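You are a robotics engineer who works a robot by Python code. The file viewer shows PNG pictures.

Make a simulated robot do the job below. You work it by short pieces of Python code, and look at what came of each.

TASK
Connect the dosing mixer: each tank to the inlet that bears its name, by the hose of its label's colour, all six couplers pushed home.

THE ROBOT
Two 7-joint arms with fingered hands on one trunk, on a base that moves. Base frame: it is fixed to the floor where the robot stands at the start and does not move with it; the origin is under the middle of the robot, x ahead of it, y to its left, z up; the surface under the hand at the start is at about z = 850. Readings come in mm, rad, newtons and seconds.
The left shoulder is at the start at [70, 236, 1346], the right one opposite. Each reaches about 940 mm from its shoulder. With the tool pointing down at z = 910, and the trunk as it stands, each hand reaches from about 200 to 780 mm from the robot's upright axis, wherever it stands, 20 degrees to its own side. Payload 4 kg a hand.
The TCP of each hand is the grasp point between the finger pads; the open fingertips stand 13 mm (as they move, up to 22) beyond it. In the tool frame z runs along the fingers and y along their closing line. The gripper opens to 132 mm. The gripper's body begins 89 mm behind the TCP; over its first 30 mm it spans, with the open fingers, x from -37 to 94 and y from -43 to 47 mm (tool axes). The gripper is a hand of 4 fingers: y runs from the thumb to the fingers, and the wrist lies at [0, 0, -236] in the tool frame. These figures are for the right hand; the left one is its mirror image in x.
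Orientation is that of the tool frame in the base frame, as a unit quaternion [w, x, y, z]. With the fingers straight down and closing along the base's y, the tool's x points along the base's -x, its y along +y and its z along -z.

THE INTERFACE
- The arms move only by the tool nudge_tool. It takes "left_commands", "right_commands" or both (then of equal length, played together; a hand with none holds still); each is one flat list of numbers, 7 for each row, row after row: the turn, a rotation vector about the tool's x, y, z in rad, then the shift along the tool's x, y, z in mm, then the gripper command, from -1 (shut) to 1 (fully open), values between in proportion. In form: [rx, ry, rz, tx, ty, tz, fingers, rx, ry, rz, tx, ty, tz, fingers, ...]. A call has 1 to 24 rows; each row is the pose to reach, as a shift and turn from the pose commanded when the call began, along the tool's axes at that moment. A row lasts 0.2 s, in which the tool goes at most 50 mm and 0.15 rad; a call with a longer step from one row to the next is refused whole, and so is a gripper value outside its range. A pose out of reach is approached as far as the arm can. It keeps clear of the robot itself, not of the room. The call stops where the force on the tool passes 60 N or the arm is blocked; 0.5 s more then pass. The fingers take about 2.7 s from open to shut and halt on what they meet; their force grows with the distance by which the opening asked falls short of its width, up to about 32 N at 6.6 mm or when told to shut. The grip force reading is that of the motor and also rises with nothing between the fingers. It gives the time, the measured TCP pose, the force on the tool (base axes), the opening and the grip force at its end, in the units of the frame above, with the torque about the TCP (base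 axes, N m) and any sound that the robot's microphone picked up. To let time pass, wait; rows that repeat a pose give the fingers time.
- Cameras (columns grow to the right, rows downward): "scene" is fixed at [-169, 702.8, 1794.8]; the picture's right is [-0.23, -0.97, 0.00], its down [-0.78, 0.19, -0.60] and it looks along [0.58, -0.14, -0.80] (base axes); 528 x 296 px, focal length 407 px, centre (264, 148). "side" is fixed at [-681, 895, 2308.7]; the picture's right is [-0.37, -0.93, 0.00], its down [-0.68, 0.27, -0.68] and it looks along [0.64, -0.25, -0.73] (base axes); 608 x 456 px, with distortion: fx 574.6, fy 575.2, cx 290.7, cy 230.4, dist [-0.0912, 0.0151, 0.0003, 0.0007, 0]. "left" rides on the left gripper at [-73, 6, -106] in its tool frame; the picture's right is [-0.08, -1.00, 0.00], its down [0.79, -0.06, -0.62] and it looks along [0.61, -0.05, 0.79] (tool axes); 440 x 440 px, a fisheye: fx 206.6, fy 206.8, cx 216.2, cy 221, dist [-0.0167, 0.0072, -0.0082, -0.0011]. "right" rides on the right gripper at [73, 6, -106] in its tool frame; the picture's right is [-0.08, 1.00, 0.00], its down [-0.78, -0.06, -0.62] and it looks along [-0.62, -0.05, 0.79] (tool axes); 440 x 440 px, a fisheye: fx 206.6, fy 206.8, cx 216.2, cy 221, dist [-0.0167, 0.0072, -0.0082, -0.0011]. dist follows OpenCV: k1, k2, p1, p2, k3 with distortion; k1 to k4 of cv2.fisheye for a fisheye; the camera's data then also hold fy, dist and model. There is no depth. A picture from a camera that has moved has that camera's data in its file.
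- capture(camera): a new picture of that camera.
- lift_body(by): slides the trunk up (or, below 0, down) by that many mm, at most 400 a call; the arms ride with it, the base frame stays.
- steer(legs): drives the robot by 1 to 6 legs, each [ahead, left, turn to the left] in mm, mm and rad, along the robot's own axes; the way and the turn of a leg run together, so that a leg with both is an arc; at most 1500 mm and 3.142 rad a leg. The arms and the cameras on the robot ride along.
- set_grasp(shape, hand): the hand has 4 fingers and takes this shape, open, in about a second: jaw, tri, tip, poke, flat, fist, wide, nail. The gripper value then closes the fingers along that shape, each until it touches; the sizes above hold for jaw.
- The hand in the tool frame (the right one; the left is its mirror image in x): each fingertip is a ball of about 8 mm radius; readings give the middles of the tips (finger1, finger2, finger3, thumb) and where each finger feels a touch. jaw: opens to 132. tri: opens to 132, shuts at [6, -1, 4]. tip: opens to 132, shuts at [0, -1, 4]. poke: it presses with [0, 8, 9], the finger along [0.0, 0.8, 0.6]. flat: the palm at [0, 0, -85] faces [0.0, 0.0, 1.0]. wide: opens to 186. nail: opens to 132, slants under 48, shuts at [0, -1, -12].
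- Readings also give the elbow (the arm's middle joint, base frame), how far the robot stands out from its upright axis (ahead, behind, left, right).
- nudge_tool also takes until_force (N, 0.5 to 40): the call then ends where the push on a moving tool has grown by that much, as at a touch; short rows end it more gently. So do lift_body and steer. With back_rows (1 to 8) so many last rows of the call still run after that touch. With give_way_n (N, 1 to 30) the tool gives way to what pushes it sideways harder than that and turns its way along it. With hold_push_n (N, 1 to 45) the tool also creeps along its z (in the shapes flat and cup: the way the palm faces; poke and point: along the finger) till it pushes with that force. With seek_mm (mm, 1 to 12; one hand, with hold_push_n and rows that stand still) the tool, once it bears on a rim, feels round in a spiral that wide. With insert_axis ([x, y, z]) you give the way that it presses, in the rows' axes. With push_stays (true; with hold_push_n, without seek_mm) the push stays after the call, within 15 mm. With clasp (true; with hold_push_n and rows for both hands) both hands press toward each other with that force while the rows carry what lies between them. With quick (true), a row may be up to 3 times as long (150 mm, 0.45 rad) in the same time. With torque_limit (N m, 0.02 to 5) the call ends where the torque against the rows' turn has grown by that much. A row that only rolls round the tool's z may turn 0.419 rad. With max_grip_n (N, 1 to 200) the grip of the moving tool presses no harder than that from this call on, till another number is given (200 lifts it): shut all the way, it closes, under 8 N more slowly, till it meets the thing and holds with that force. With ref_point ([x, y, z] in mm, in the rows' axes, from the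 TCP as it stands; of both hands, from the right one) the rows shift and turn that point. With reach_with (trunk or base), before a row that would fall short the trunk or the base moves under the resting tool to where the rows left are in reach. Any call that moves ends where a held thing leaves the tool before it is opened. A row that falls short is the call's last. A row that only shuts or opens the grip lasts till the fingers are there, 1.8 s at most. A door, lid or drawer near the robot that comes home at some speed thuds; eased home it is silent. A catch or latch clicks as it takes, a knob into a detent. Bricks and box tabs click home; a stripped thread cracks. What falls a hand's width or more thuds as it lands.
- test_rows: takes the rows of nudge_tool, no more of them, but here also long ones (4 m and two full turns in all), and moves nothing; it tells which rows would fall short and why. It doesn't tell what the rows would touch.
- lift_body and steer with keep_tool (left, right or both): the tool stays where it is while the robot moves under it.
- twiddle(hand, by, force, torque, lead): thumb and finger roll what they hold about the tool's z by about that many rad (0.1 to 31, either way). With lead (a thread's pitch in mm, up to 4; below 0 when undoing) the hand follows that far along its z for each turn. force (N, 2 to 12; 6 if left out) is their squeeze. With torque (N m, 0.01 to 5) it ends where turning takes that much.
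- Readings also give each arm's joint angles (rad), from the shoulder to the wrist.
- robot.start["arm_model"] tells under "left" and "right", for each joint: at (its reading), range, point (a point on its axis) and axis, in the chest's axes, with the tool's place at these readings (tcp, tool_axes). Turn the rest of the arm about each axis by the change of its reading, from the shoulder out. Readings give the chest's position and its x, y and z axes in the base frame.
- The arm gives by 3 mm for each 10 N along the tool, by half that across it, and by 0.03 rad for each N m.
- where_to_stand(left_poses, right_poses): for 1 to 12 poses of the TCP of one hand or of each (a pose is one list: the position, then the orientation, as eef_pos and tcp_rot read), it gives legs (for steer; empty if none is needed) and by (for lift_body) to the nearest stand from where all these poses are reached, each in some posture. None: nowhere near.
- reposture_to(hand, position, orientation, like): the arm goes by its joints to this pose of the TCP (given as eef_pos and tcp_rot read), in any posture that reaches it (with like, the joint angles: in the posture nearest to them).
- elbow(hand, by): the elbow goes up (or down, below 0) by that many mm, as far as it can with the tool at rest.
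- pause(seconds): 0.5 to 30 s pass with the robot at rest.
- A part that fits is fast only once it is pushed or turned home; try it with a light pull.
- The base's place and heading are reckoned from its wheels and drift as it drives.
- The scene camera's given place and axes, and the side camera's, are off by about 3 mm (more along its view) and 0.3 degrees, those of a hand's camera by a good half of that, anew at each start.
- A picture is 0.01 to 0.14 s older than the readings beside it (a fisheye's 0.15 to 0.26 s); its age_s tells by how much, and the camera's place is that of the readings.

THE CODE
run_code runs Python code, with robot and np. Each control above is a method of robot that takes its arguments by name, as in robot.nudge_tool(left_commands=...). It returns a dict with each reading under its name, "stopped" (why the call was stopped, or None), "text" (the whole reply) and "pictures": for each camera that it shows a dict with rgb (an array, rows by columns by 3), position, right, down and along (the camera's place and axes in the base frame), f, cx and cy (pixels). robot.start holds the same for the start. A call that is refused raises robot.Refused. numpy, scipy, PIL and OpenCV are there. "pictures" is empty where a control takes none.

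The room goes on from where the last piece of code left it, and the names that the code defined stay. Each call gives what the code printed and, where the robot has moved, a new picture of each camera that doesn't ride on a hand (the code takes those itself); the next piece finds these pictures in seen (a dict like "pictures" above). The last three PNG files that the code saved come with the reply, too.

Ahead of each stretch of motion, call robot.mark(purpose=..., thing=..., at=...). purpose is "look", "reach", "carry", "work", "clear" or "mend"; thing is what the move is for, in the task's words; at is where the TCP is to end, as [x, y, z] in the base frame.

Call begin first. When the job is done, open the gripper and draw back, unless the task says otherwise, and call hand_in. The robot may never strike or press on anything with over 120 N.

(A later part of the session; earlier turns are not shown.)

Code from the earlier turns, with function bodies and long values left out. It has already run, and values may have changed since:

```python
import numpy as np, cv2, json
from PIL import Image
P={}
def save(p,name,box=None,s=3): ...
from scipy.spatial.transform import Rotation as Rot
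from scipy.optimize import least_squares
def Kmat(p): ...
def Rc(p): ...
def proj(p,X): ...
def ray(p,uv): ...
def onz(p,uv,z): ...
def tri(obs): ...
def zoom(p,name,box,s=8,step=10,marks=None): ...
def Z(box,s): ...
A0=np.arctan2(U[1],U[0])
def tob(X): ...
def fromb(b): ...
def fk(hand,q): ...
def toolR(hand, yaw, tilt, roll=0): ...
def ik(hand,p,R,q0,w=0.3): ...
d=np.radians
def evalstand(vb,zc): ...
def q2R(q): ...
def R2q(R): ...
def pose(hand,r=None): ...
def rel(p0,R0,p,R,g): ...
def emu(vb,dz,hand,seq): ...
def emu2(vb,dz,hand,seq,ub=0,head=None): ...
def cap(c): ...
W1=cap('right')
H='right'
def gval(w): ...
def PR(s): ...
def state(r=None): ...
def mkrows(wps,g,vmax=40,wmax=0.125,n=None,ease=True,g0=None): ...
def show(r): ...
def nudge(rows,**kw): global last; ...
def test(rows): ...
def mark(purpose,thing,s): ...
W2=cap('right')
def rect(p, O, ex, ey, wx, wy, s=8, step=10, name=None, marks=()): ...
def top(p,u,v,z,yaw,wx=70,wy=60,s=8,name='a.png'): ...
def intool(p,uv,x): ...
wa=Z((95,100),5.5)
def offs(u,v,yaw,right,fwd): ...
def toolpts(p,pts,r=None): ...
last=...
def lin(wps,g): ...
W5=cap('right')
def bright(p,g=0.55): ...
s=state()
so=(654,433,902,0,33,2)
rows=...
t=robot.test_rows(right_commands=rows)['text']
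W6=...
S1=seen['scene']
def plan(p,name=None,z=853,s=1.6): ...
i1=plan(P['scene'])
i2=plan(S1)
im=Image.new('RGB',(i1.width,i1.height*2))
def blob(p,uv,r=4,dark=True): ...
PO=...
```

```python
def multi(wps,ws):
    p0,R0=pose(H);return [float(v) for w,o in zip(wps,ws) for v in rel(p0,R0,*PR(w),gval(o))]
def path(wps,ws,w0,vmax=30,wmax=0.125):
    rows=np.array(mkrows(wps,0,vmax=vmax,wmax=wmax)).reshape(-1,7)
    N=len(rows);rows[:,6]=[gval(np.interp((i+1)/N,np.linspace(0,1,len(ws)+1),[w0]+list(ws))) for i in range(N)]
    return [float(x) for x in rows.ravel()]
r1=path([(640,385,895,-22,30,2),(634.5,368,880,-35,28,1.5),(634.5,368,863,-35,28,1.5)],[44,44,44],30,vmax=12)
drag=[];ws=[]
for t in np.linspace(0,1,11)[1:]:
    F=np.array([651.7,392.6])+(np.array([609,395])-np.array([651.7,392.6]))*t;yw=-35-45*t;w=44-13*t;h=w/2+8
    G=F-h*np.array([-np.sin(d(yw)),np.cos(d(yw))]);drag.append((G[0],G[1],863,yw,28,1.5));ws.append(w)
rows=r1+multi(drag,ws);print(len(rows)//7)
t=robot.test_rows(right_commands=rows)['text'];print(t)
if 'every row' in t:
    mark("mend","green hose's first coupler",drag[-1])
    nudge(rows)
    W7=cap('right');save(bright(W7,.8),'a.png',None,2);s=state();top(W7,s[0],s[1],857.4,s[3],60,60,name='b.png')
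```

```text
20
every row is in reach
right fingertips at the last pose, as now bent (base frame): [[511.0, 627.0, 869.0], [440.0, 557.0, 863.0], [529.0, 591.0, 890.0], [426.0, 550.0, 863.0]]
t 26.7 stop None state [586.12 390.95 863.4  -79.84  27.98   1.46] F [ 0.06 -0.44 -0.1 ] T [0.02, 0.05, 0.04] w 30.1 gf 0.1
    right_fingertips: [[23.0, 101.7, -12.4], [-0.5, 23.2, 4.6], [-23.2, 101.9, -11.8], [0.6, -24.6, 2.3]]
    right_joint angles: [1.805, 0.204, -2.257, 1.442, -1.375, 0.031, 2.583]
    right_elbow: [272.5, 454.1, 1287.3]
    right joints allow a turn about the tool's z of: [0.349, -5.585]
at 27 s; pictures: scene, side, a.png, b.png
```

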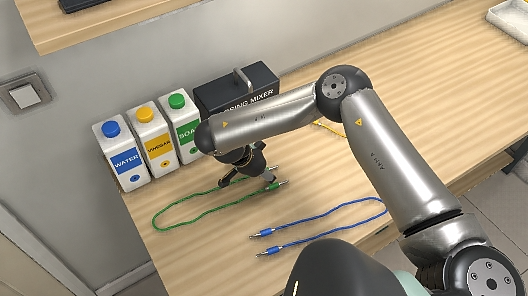

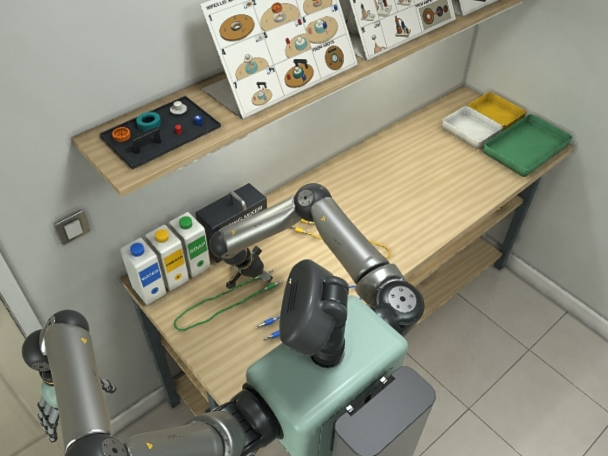

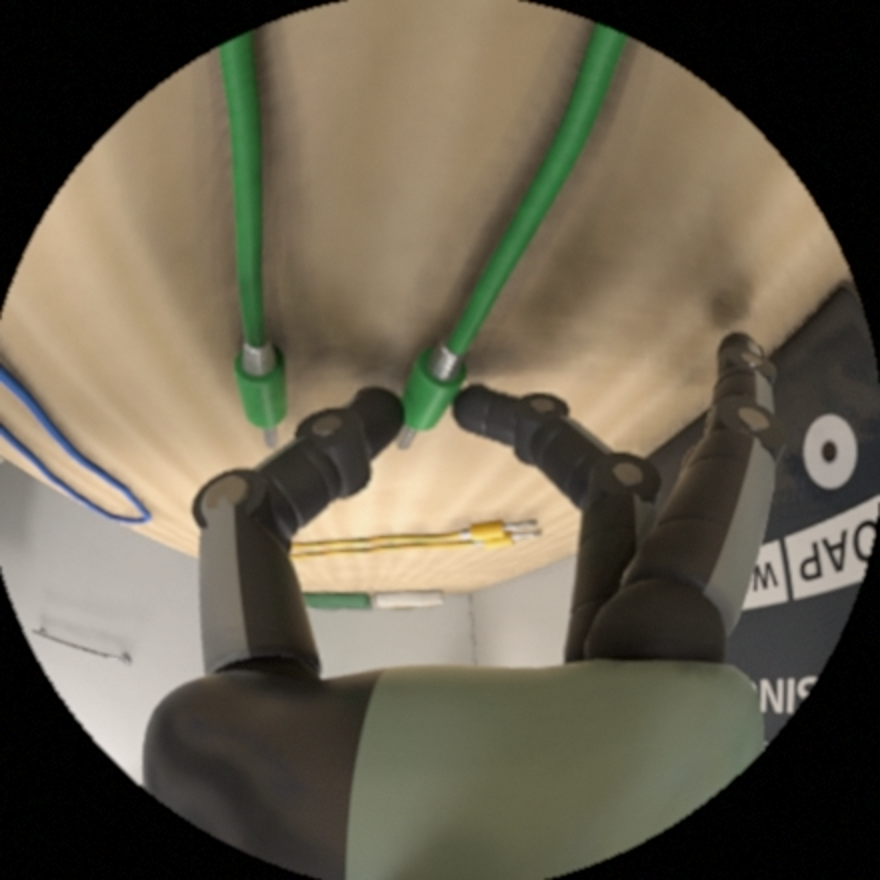

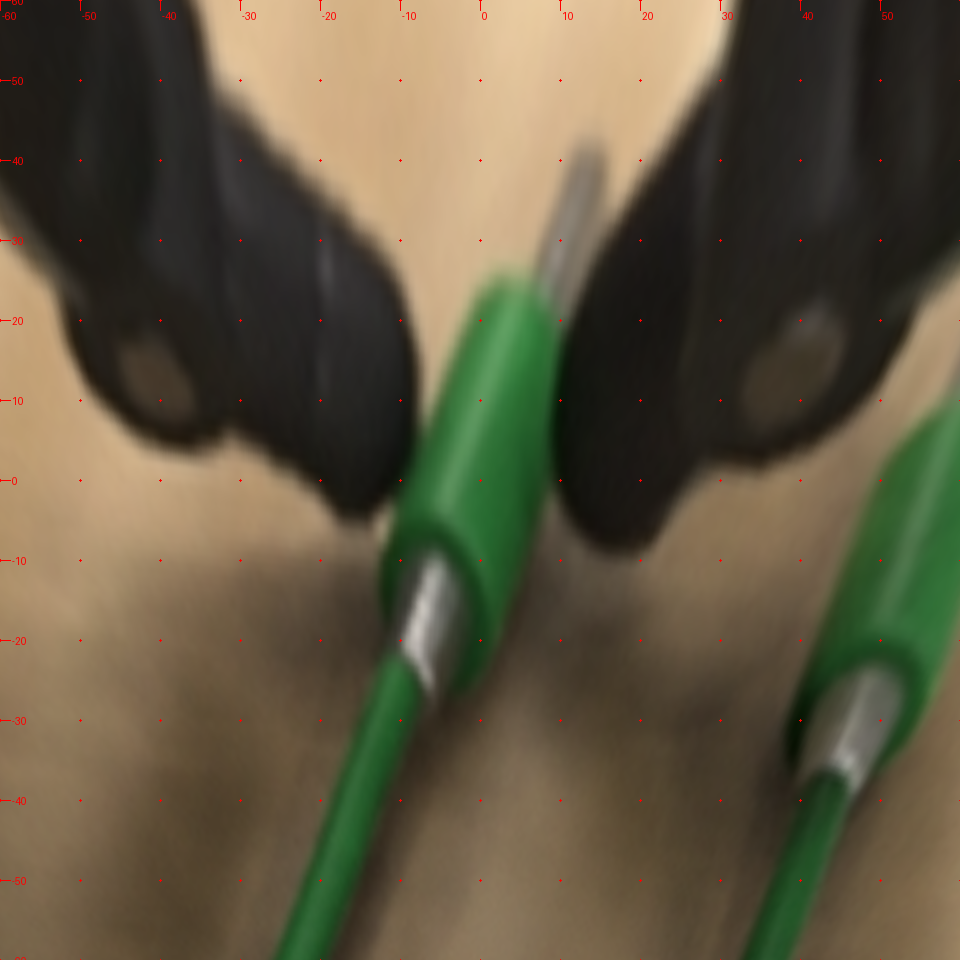

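```python
s=state();gp=offs(s[0],s[1],s[3],-2.8,-8.5);yw=s[3]-19.4;print(gp,yw)
mark("mend","green hose's first coupler",(gp[0],gp[1],859,yw,28,0))
rows=mkrows([(gp[0],gp[1],864,yw,28,0)],gval(31),ease=False)+lin([(gp[0],gp[1],z,yw,28,0) for z in (862,860.5,859,857.5,856,854.5)],gval(31))
nudge(rows,until_force=6)
W8=cap('right');s=state();top(W8,s[0],s[1],857.4,s[3],50,50,name='a.png');zoom(bright(W8),'b.png',(160,160,280,250),9,5,marks=toolpts(W8,last['right_fingertips']));print(tob(W8['position']))
```

```text
[587.37 399.81] -99.24287923542184
t 28.8 stop stopped in row 8 (right hand): the force on the tool changed by as much as was asked; the commanded pose now lies on the row's line, as far along as the tool got state [587.44 399.94 861.92 -99.25  27.92   0.09] F [0.66 1.05 2.9 ] T [-0.01, 0.07, 0.0] w 29.9 gf 0.1
    right_fingertips: [[23.0, 101.7, -12.4], [0.2, 24.4, 6.4], [-23.2, 101.9, -11.8], [0.2, -25.3, 3.5]]
    right_touch: [-, -, -, [6.1, -28.3, 15.6]]
    right_joint angles: [1.747, 0.077, -2.295, 1.141, -1.454, 0.265, 2.7]
    right_elbow: [266.4, 493.0, 1270.5]
    right joints allow a turn about the tool's z of: [0.175, -5.76]
    stopped in row 8 (right hand): the force on the tool changed by as much as was asked; the commanded pose now lies on the row's line, as far along as the tool got
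[612.81 514.08 924.8 ]
at 29 s; pictures: scene, side, a.png, b.png
```

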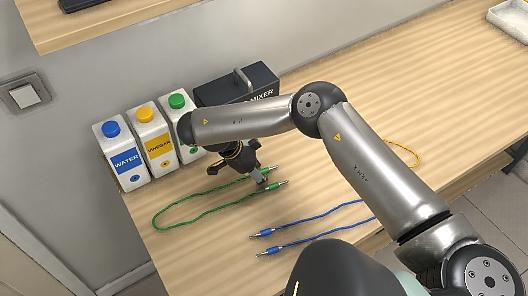

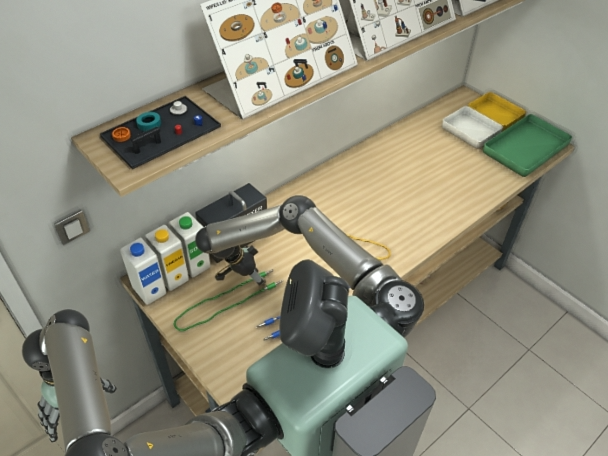

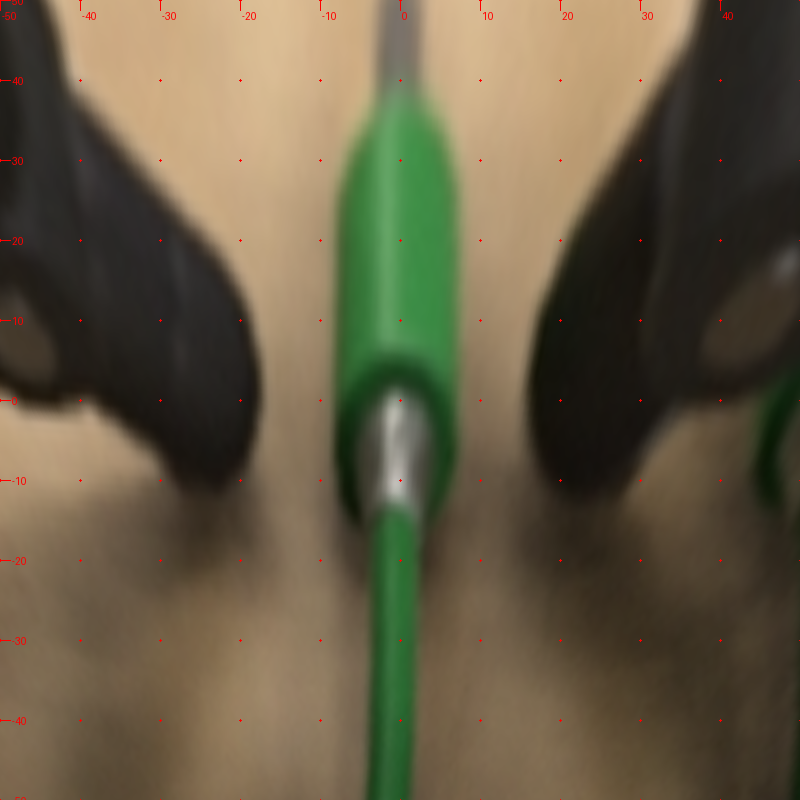

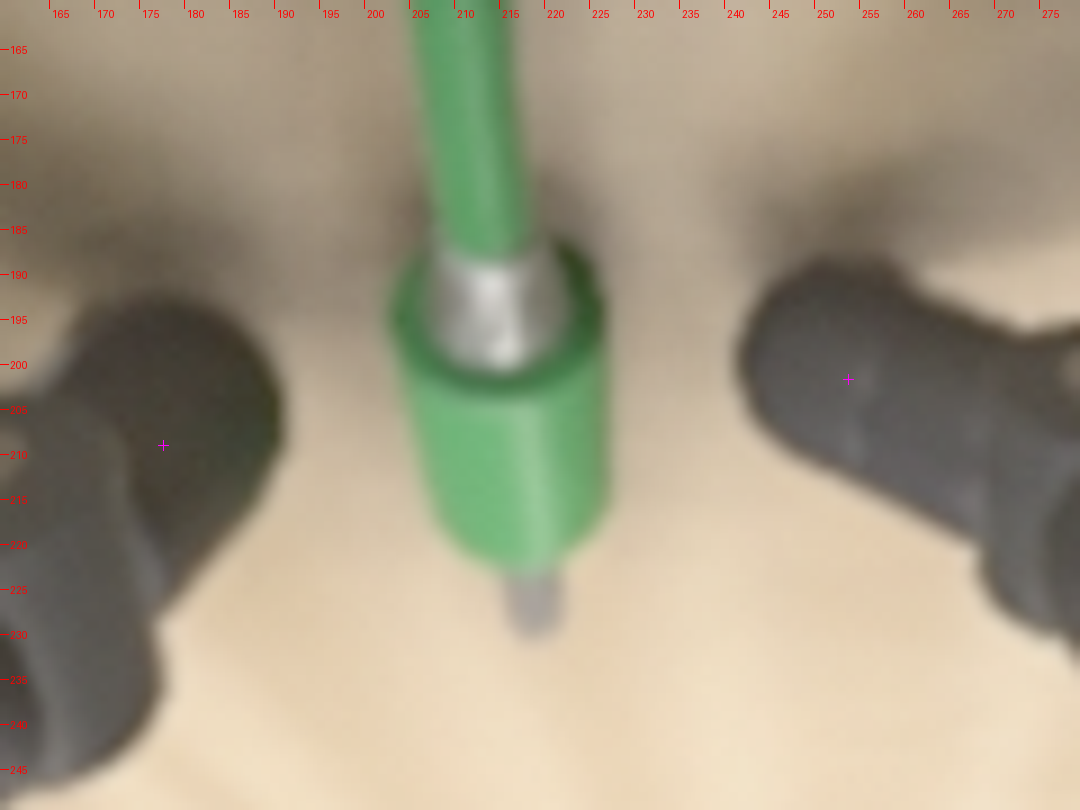

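```python
nudge([0,0,0,0,0,2.5,gval(31), 0,0,0,0,0,2.5,-1, 0,0,0,0,0,2.5,-1, 0,0,0,0,0,2.5,-1],max_grip_n=8)
W9=cap('right');s=state();top(W9,s[0],s[1],857.4,s[3],50,50,name='a.png');zoom(bright(W9),'b.png',(160,160,280,250),9,5,marks=toolpts(W9,last['right_fingertips']));print(tob(W9['position']))
```

```text
t 30.0 stop None state [585.92 399.59 861.23 -99.43  27.95  -0.29] F [-3.61  0.88  8.9 ] T [-0.04, 0.23, -0.01] w 8.8 gf 3.6
    right_mean force: [-2.58, 0.06, 7.2]
    right_fingertips: [[23.0, 101.7, -12.4], [-0.4, 11.2, 5.7], [-23.2, 101.9, -11.8], [0.1, -19.4, 3.7]]
    right_touch: [-, [1.0, 5.6, 7.8], -, [4.6, -20.2, 14.7]]
    right_joint angles: [1.745, 0.079, -2.297, 1.14, -1.456, 0.269, 2.695]
    right_elbow: [266.4, 493.0, 1270.5]
    right joints allow a turn about the tool's z of: [0.175, -5.76]
[612.4  513.48 924.4 ]
at 30 s; pictures: scene, side, a.png, b.png
```

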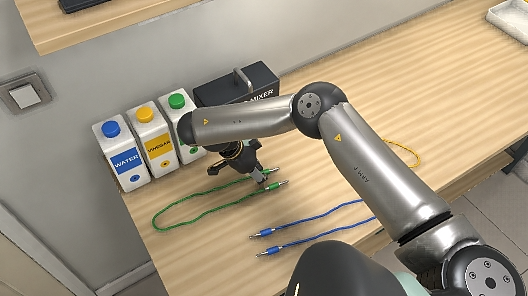

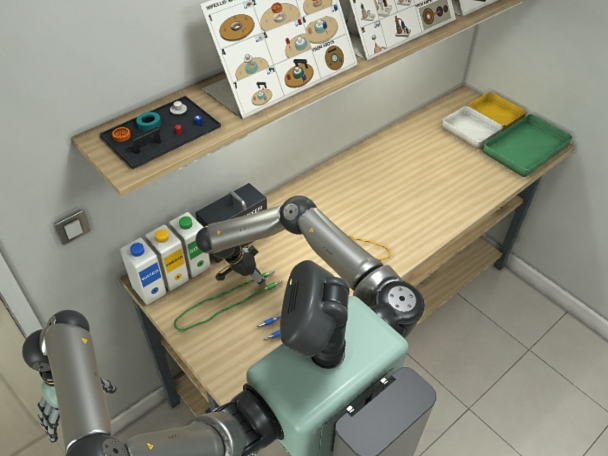

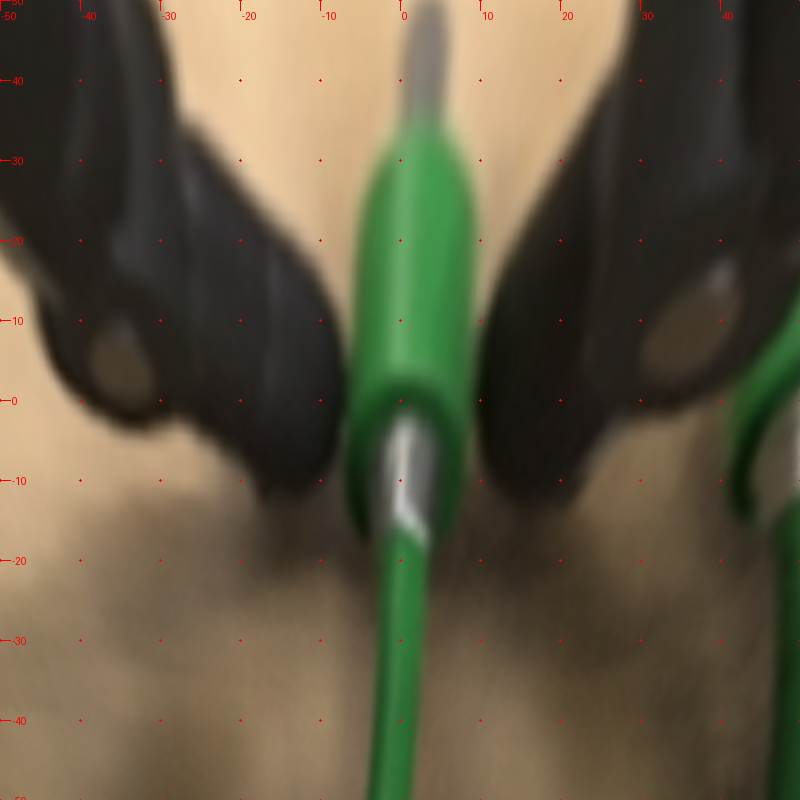

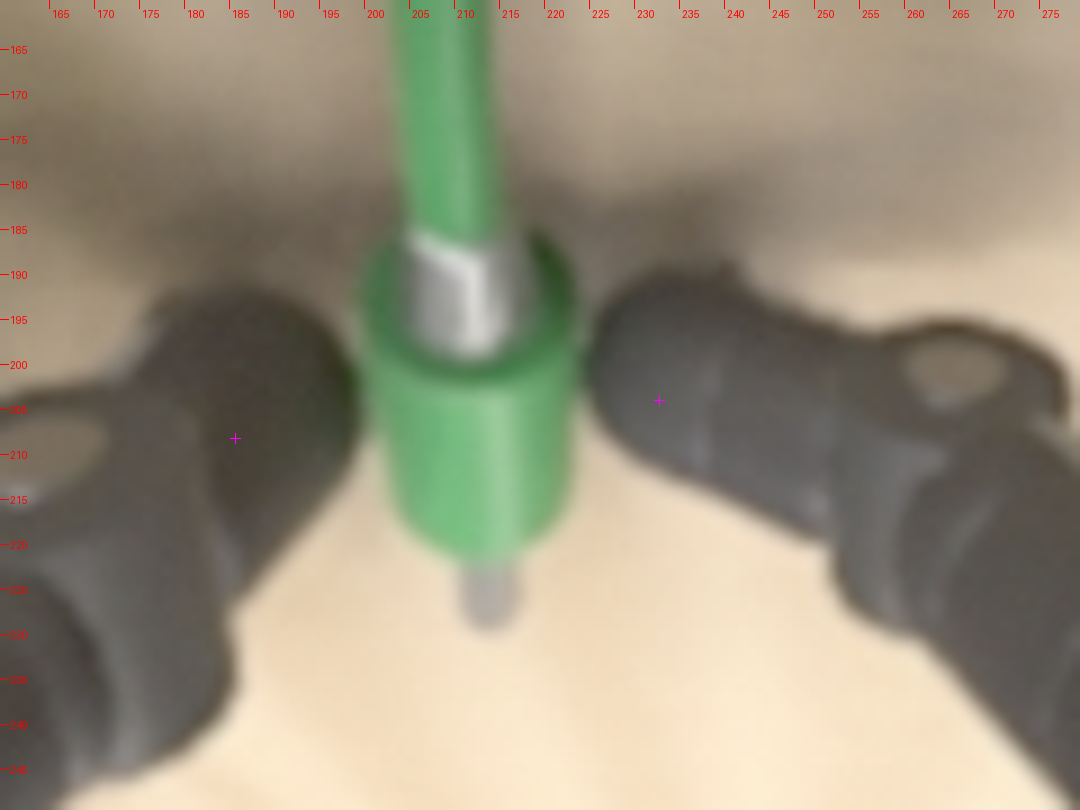

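```python
nudge([0,0,0,-0.5,0,-0.9,-1]*4)
W9=cap('right');zoom(bright(W9),'b.png',(160,160,280,250),9,5,marks=toolpts(W9,last['right_fingertips']));print(tob(W9['position']))
```

```text
t 31.3 stop None state [585.95 398.32 861.32 -99.51  27.98   0.07] F [-0.73  0.35  6.  ] T [0.04, -0.07, 0.0] w 9.8 gf 8.2
    right_mean force: [-1.66, 0.12, 6.14]
    right_fingertips: [[23.7, 89.0, -2.1], [-0.2, 8.2, 5.0], [-23.3, 81.5, 2.1], [0.2, -17.7, 3.8]]
    right_touch: [[26.1, 89.2, 3.9], [1.7, 4.1, 5.6], -, [2.7, -15.3, 8.3]]
    right_joint angles: [1.749, 0.082, -2.295, 1.148, -1.452, 0.262, 2.704]
    right_elbow: [265.9, 491.5, 1267.8]
    right joints allow a turn about the tool's z of: [0.175, -5.76]
[612.43 514.52 924.6 ]
at 31 s; pictures: scene, side, b.png
```

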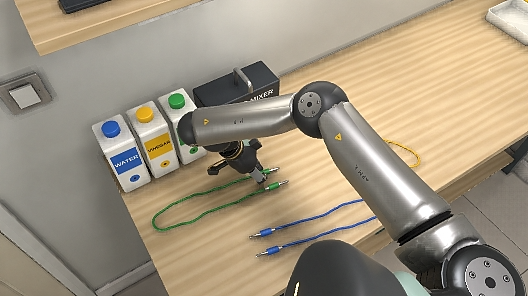

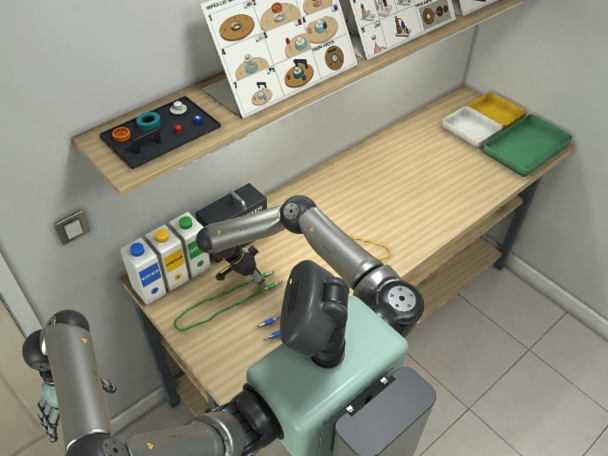

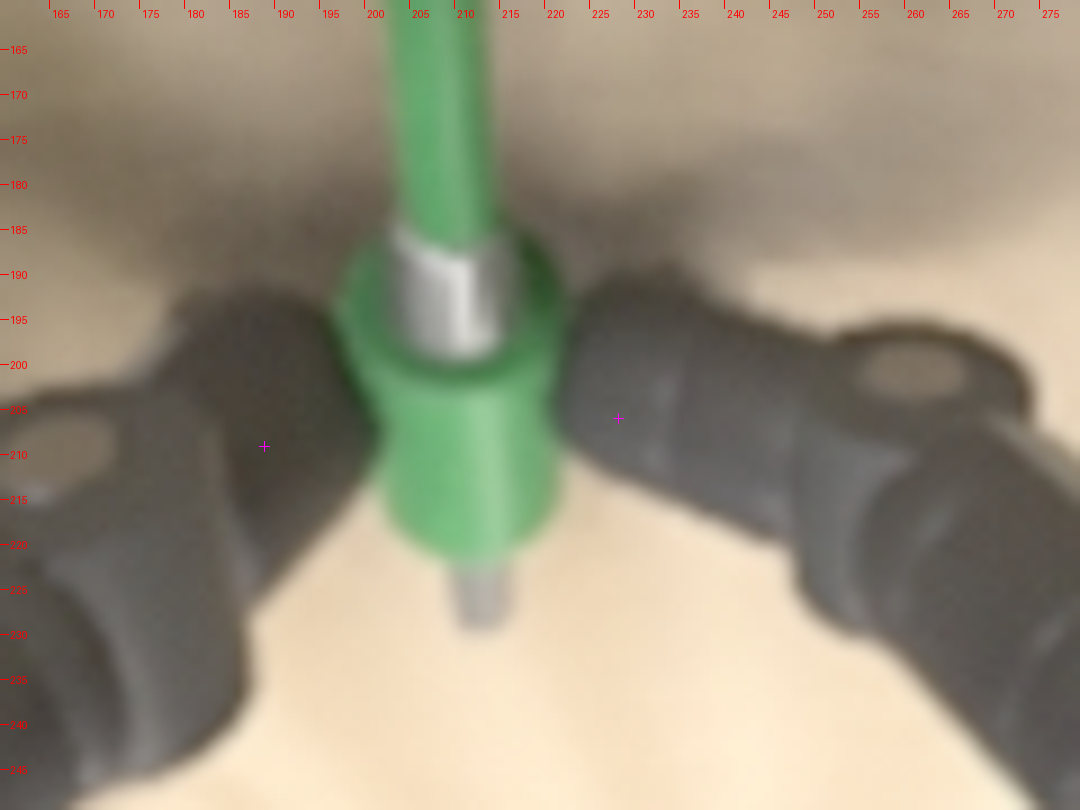

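```python
s=state();mark("carry","green hose's first coupler",(s[0],s[1],880,s[3],28,0))
nudge(lin([(s[0],s[1],z,s[3],28,0) for z in (864,869,875,880)],-1))
W10=cap('right');zoom(bright(W10),'b.png',(160,160,280,250),9,5,marks=toolpts(W10,last['right_fingertips']));save(bright(W10,.8),'a.png',None,2)
```

```text
t 32.5 stop None state [587.98 399.34 878.72 -99.33  27.9    0.11] F [ 0.35 -0.22  0.4 ] T [0.0, 0.01, 0.0] w 9.1 gf 3.8
    right_fingertips: [[23.7, 89.0, -2.1], [0.0, 11.2, 4.9], [-22.9, 86.0, 0.2], [0.2, -17.7, 3.8]]
    right_touch: [-, [1.4, 5.4, 6.7], -, [0.0, -11.5, 7.2]]
    right_joint angles: [1.813, 0.07, -2.346, 1.194, -1.426, 0.328, 2.723]
    right_elbow: [260.7, 496.4, 1290.2]
    right joints allow a turn about the tool's z of: [0.175, -5.76]
at 32 s; pictures: scene, side, b.png, a.png
```

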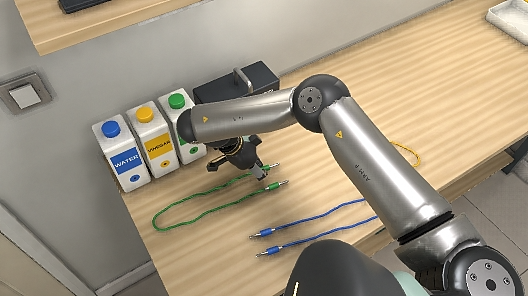

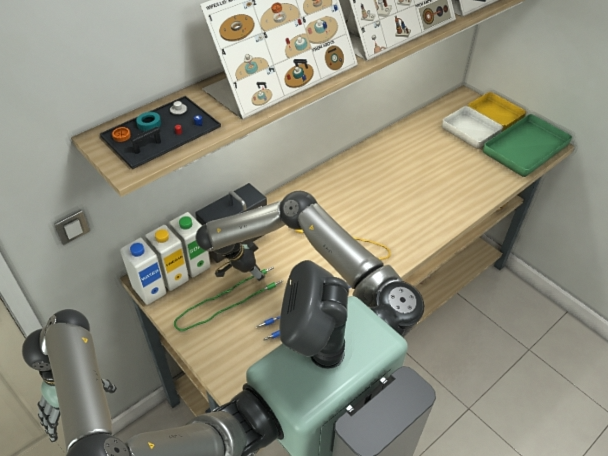

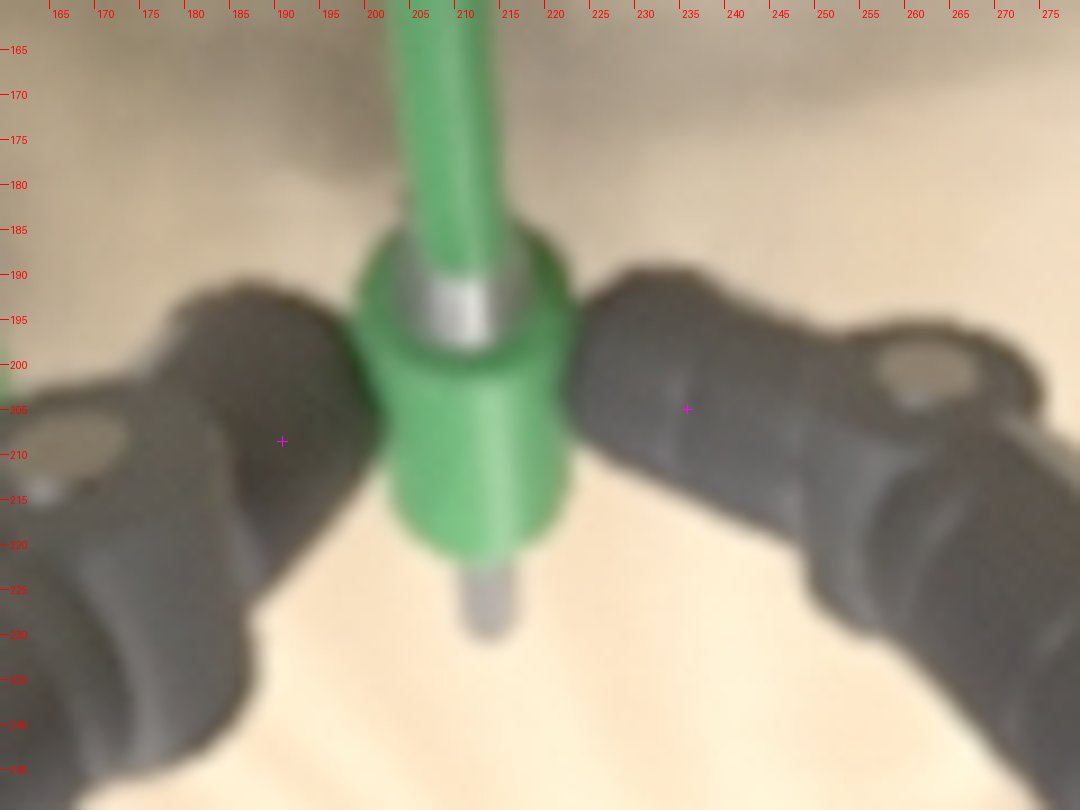

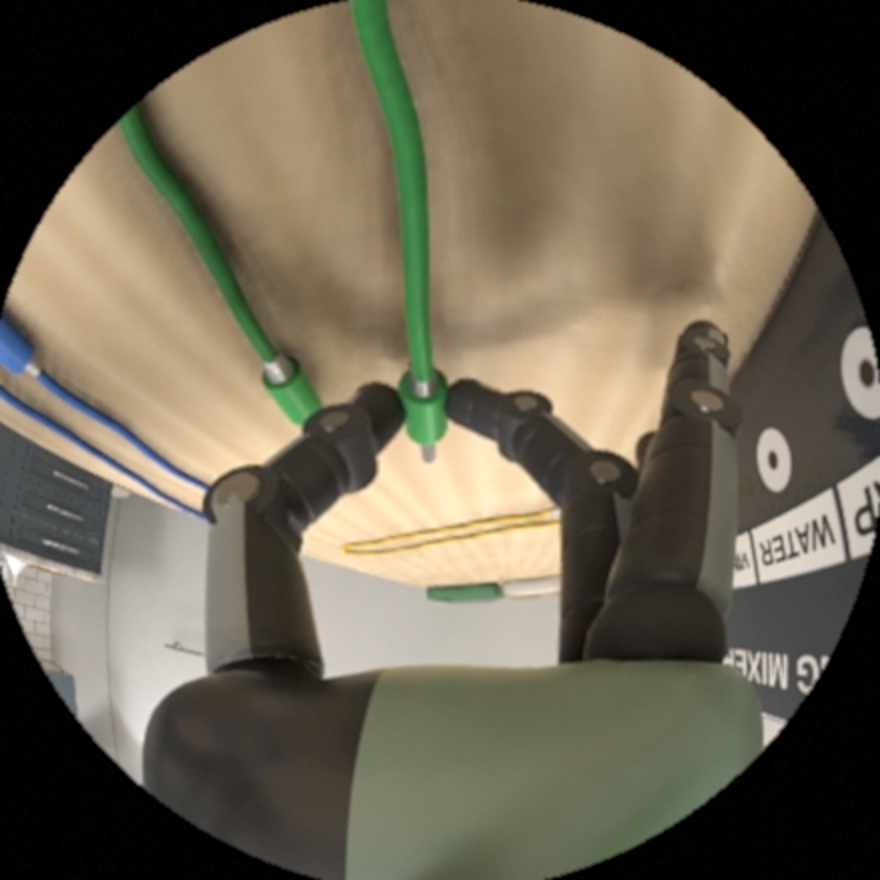

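```python
mark("carry","green hose's first coupler to the SOAP inlet",(650,433,902,0,28,0))
nudge(mkrows([(596,412,890,-50,28,0)],-1))
W11=cap('right');zoom(bright(W11),'b.png',(160,160,280,250),9,5,marks=toolpts(W11,last['right_fingertips']));save(bright(W11,.8),'a.png',None,2)
```

```text
t 34.7 stop None state [595.54 410.69 890.43 -49.85  28.01  -0.39] F [-0.    0.63 -0.3 ] T [0.01, 0.0, -0.03] w 9.4 gf 3.9
    right_fingertips: [[23.6, 89.7, -1.7], [0.0, 11.2, 4.9], [-23.8, 88.3, -1.4], [0.2, -17.7, 3.8]]
    right_touch: [-, [1.5, 4.5, 6.9], -, [1.2, -11.0, 7.6]]
    right_joint angles: [1.962, 0.248, -2.332, 1.695, -1.19, -0.077, 2.241]
    right_elbow: [264.9, 432.8, 1335.7]
    right joints allow a turn about the tool's z of: [0.873, -5.236]
at 35 s; pictures: scene, side, b.png, a.png
```

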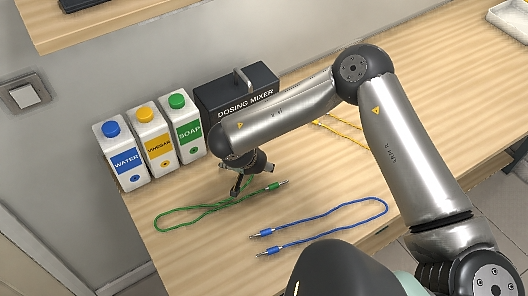

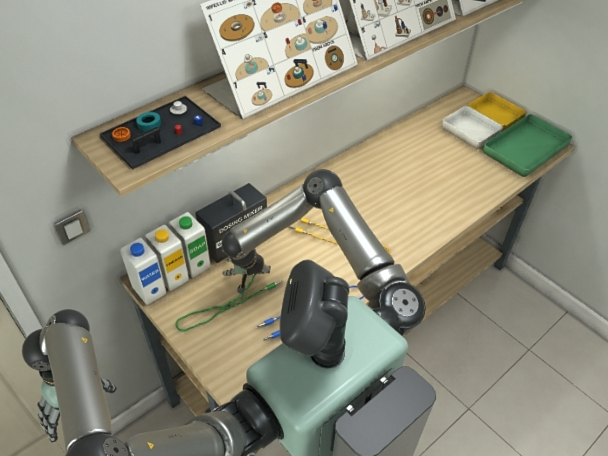

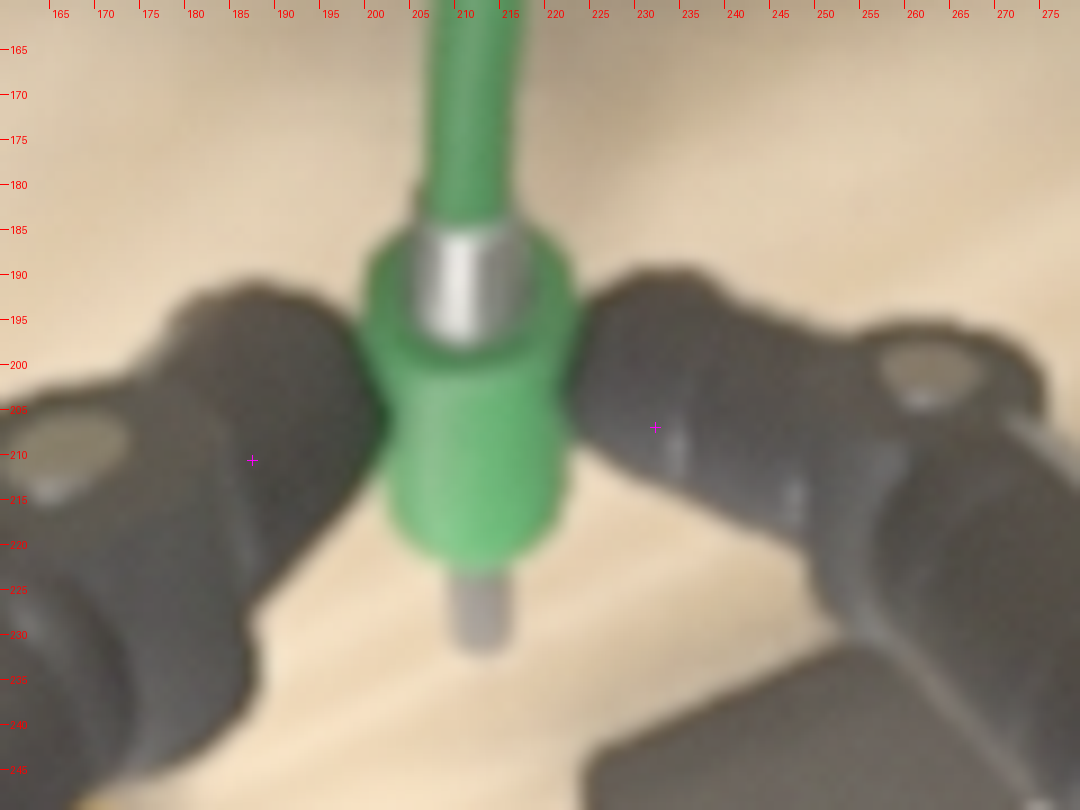

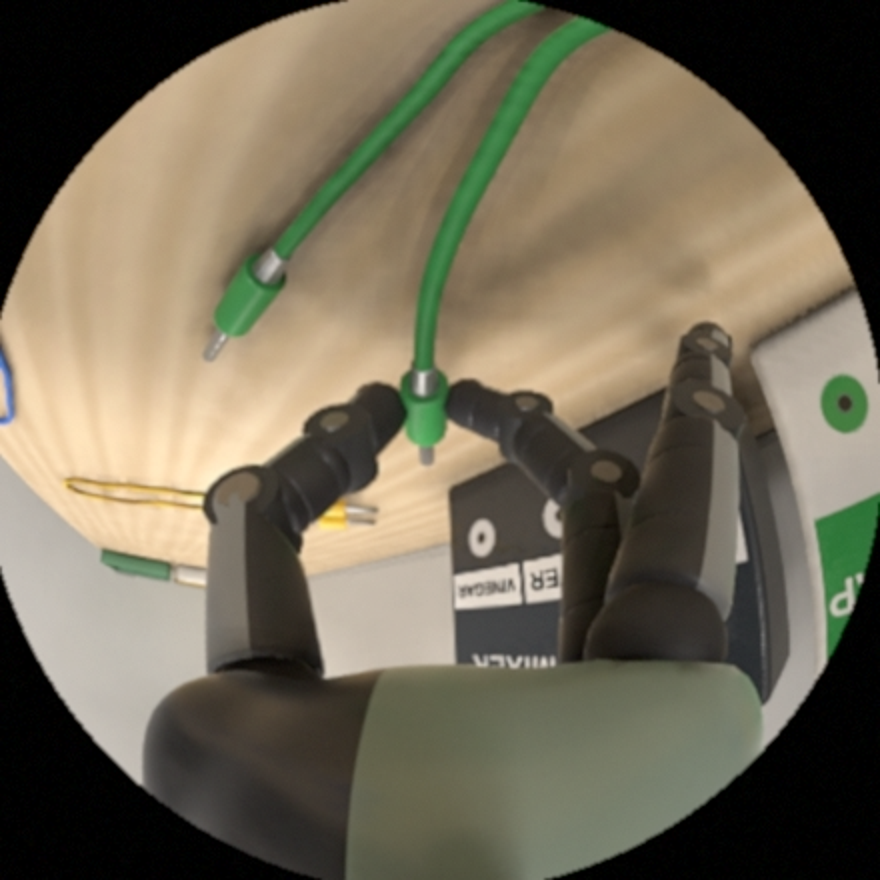

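```python
LB,LP,RB,RP=30.,27.5,7.4,2.8
def pintop(p,T,a):
    # far silhouette point of the pin's end as the camera sees it
    vdir=T-p['position'];vdir/=np.linalg.norm(vdir);n=a-vdir*(a@vdir);n/=np.linalg.norm(n)
    e=n-a*(n@a);e/=np.linalg.norm(e);return T-a*0.8+e*(RP-0.8)+n*0.8
def fitplug(p,rear,tip,rng,q=7.):
    def mk(x):
        Q=p['position']+ray(p,x[:2])*rng;a=fromb([np.cos(x[2])*np.cos(x[3]),np.sin(x[2])*np.cos(x[3]),np.sin(x[3])]);return Q,a
    def f(x):
        Q,a=mk(x);return np.r_[proj(p,Q-a*q)[0]-rear,proj(p,pintop(p,Q+a*(LB+LP-q),a))[0]-tip]
    x=least_squares(f,[rear[0],rear[1]+4,d(state()[3]),0]).x;Q,a=mk(x)
    return dict(Q=tob(Q),tip=tob(Q+a*(LB+LP-q)),yaw=np.degrees(x[2]),pitch=np.degrees(x[3]))
Rr=onz(W9,np.array([209.6,193.2]),856.7);a9=fromb([np.cos(d(-99.5)),np.sin(d(-99.5)),0]);rng=np.linalg.norm(Rr+7*a9-W9['position']);print('range',rng)
print(fitplug(W9,np.array([209.6,193.2]),np.array([213.2,229.7]),rng))
print(fitplug(W10,np.array([211.,192.2]),np.array([213.8,231.0]),rng))
f11=fitplug(W11,np.array([211.7,191.3]),np.array([213.,232.5]),rng);print(f11,state())
```

```text
range 134.69764398584067
{'Q': array([584.22, 401.71, 856.61]), 'tip': array([573.62, 352.35, 855.69]), 'yaw': np.float64(-102.11507339634319), 'pitch': np.float64(-1.0479655480503298)}
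{'Q': array([584.84, 400.36, 872.49]), 'tip': array([574.1 , 351.02, 873.3 ]), 'yaw': np.float64(-102.28286482704931), 'pitch': np.float64(0.9241764973628257)}
{'Q': array([593.89, 411.67, 883.18]), 'tip': array([623.55, 370.88, 885.74]), 'yaw': np.float64(-53.96795073330073), 'pitch': np.float64(2.9032364682576497)} [595.54 410.69 890.43 -49.85  28.01  -0.39]
at 35 s; pictures: none, as the robot has not moved
```

```python
def campose(p):
    Rcam=Rc(p);Rt=np.array([[-0.0779,0.997,0],[-0.7846,-0.0608,-0.617],[-0.6151,-0.0486,0.787]]);u_,s_,vt=np.linalg.svd(Rt);Rt=u_@vt
    R=Rcam.T@Rt;return p['position']-R@np.array([73,6,-106.]),R
def aim(p,fit,target,yaw,tilt,roll):
    pt,R=campose(p);tt=R.T@(fromb(fit['tip'])-pt);Rn=toolR(H,A0+d(yaw),d(tilt),d(roll))
    G=tob(fromb(target)-Rn@tt+Rn@np.array([0,-1,4.5]));return (G[0],G[1],G[2],yaw,tilt,roll)
pt,Rr_=campose(W11);print(pt-pose(H)[0],Rot.from_matrix(Rr_.T@pose(H)[1]).as_rotvec())
so=aim(W11,f11,(707.5,433,898),4,26,0);print(so)
mark("carry","green hose's first coupler to the SOAP inlet",so)
nudge(mkrows([(622,426,899,-20,27,0),so],-1))
W12=cap('right');zoom(bright(W12),'b.png',(175,170,260,255),11,5);save(bright(W12,.8),'a.png',None,2)
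```

```text
[-0.65  1.25 -2.16] [ 0. -0. -0.]
(np.float64(657.6750374157901), np.float64(434.47413753213635), np.float64(902.1654079567244), 4, 26, 0)
t 36.5 stop stopped in row 8 (right hand): the held thing left the tool; the commanded pose is now the measured one state [624.08 426.62 898.8  -18.08  27.18  -0.05] F [-0.63 -0.95 -1.  ] T [0.01, 0.01, 0.03] w 0.1 gf 0.0
    right_fingertips: [[23.4, 100.8, -10.9], [-0.7, 4.3, 5.1], [-23.3, 101.9, -11.7], [-0.8, -11.9, 4.3]]
    right_joint angles: [1.909, 0.478, -2.192, 1.773, -1.063, -0.271, 1.569]
    right_elbow: [271.0, 354.5, 1318.3]
    right joints allow a turn about the tool's z of: [1.571, -4.712]
    stopped in row 8 (right hand): the held thing left the tool; the commanded pose is now the measured one
at 36 s; pictures: scene, side, b.png, a.png
```

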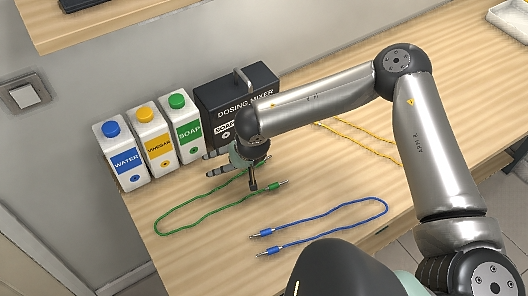

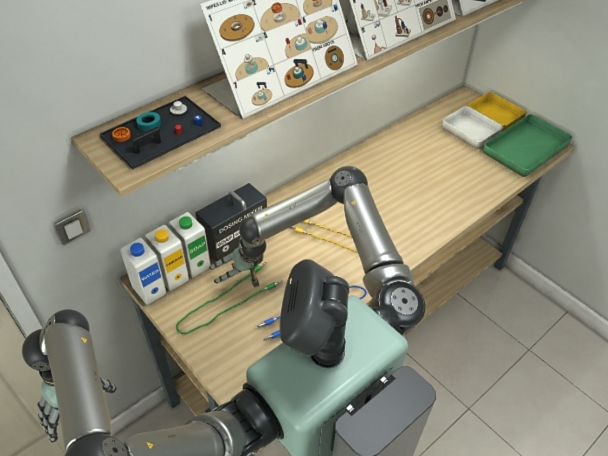

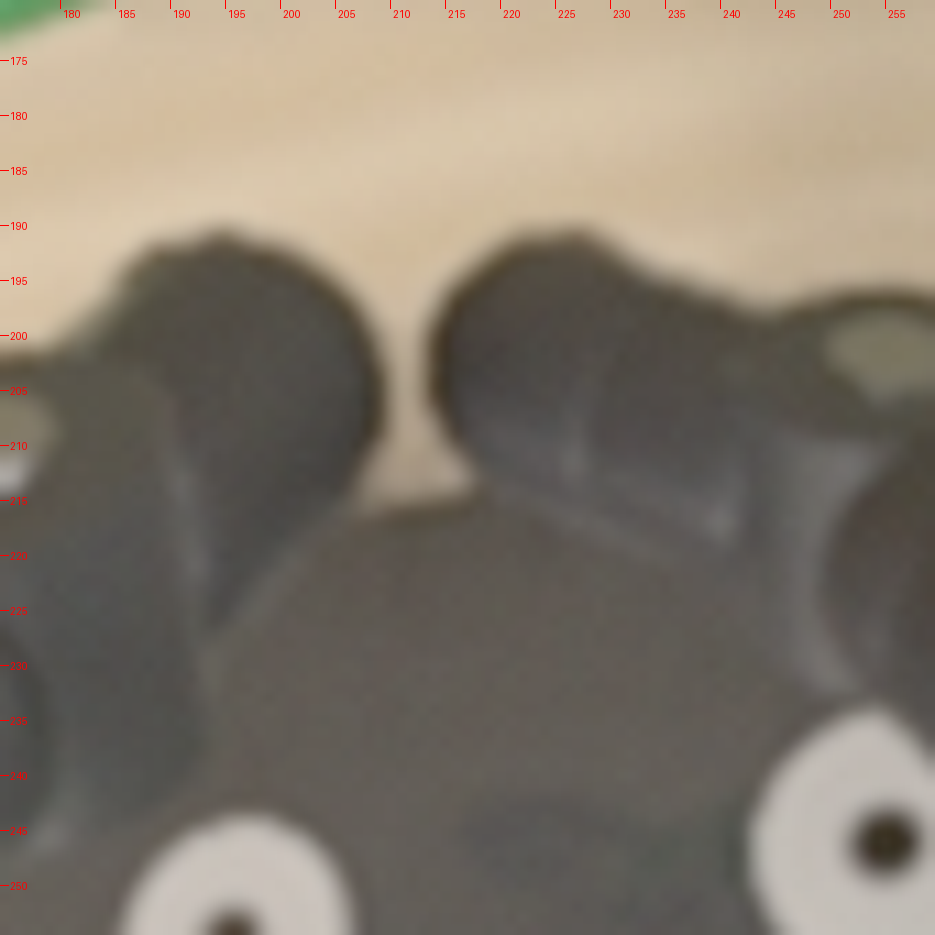

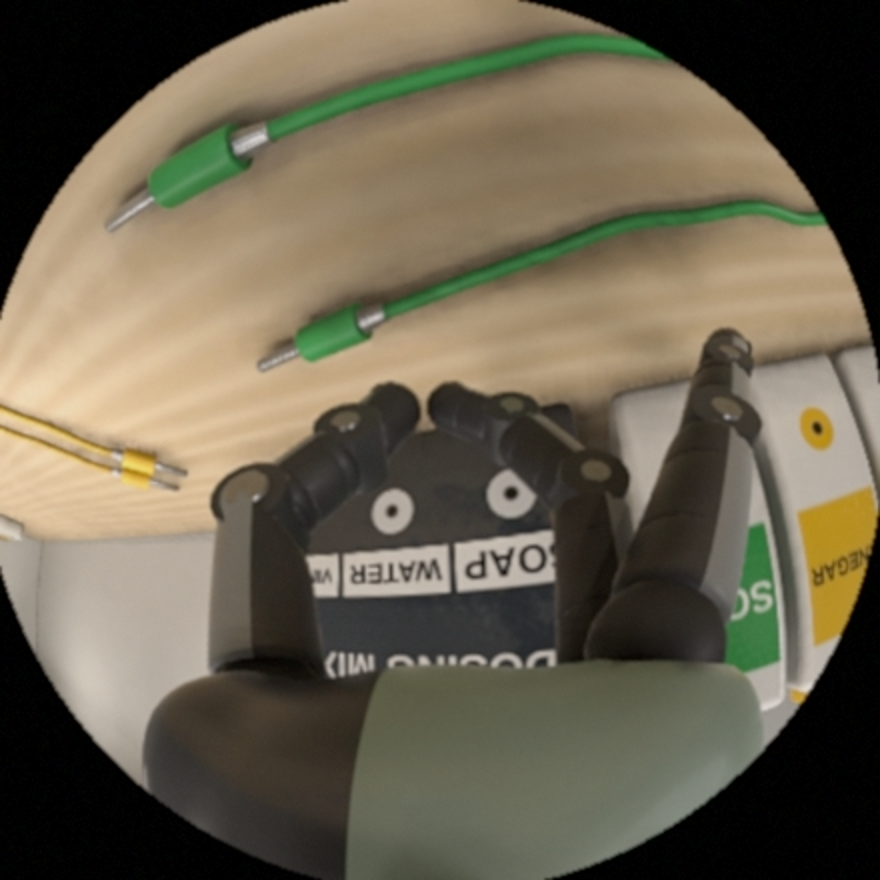

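```python
rect(W12,(590,410,856.8),(0,-1,0),(1,0,0),110,80,6,name='b.png')
plan(seen['scene'],'a.png')
```

```text
at 36 s; pictures: b.png, a.png
```

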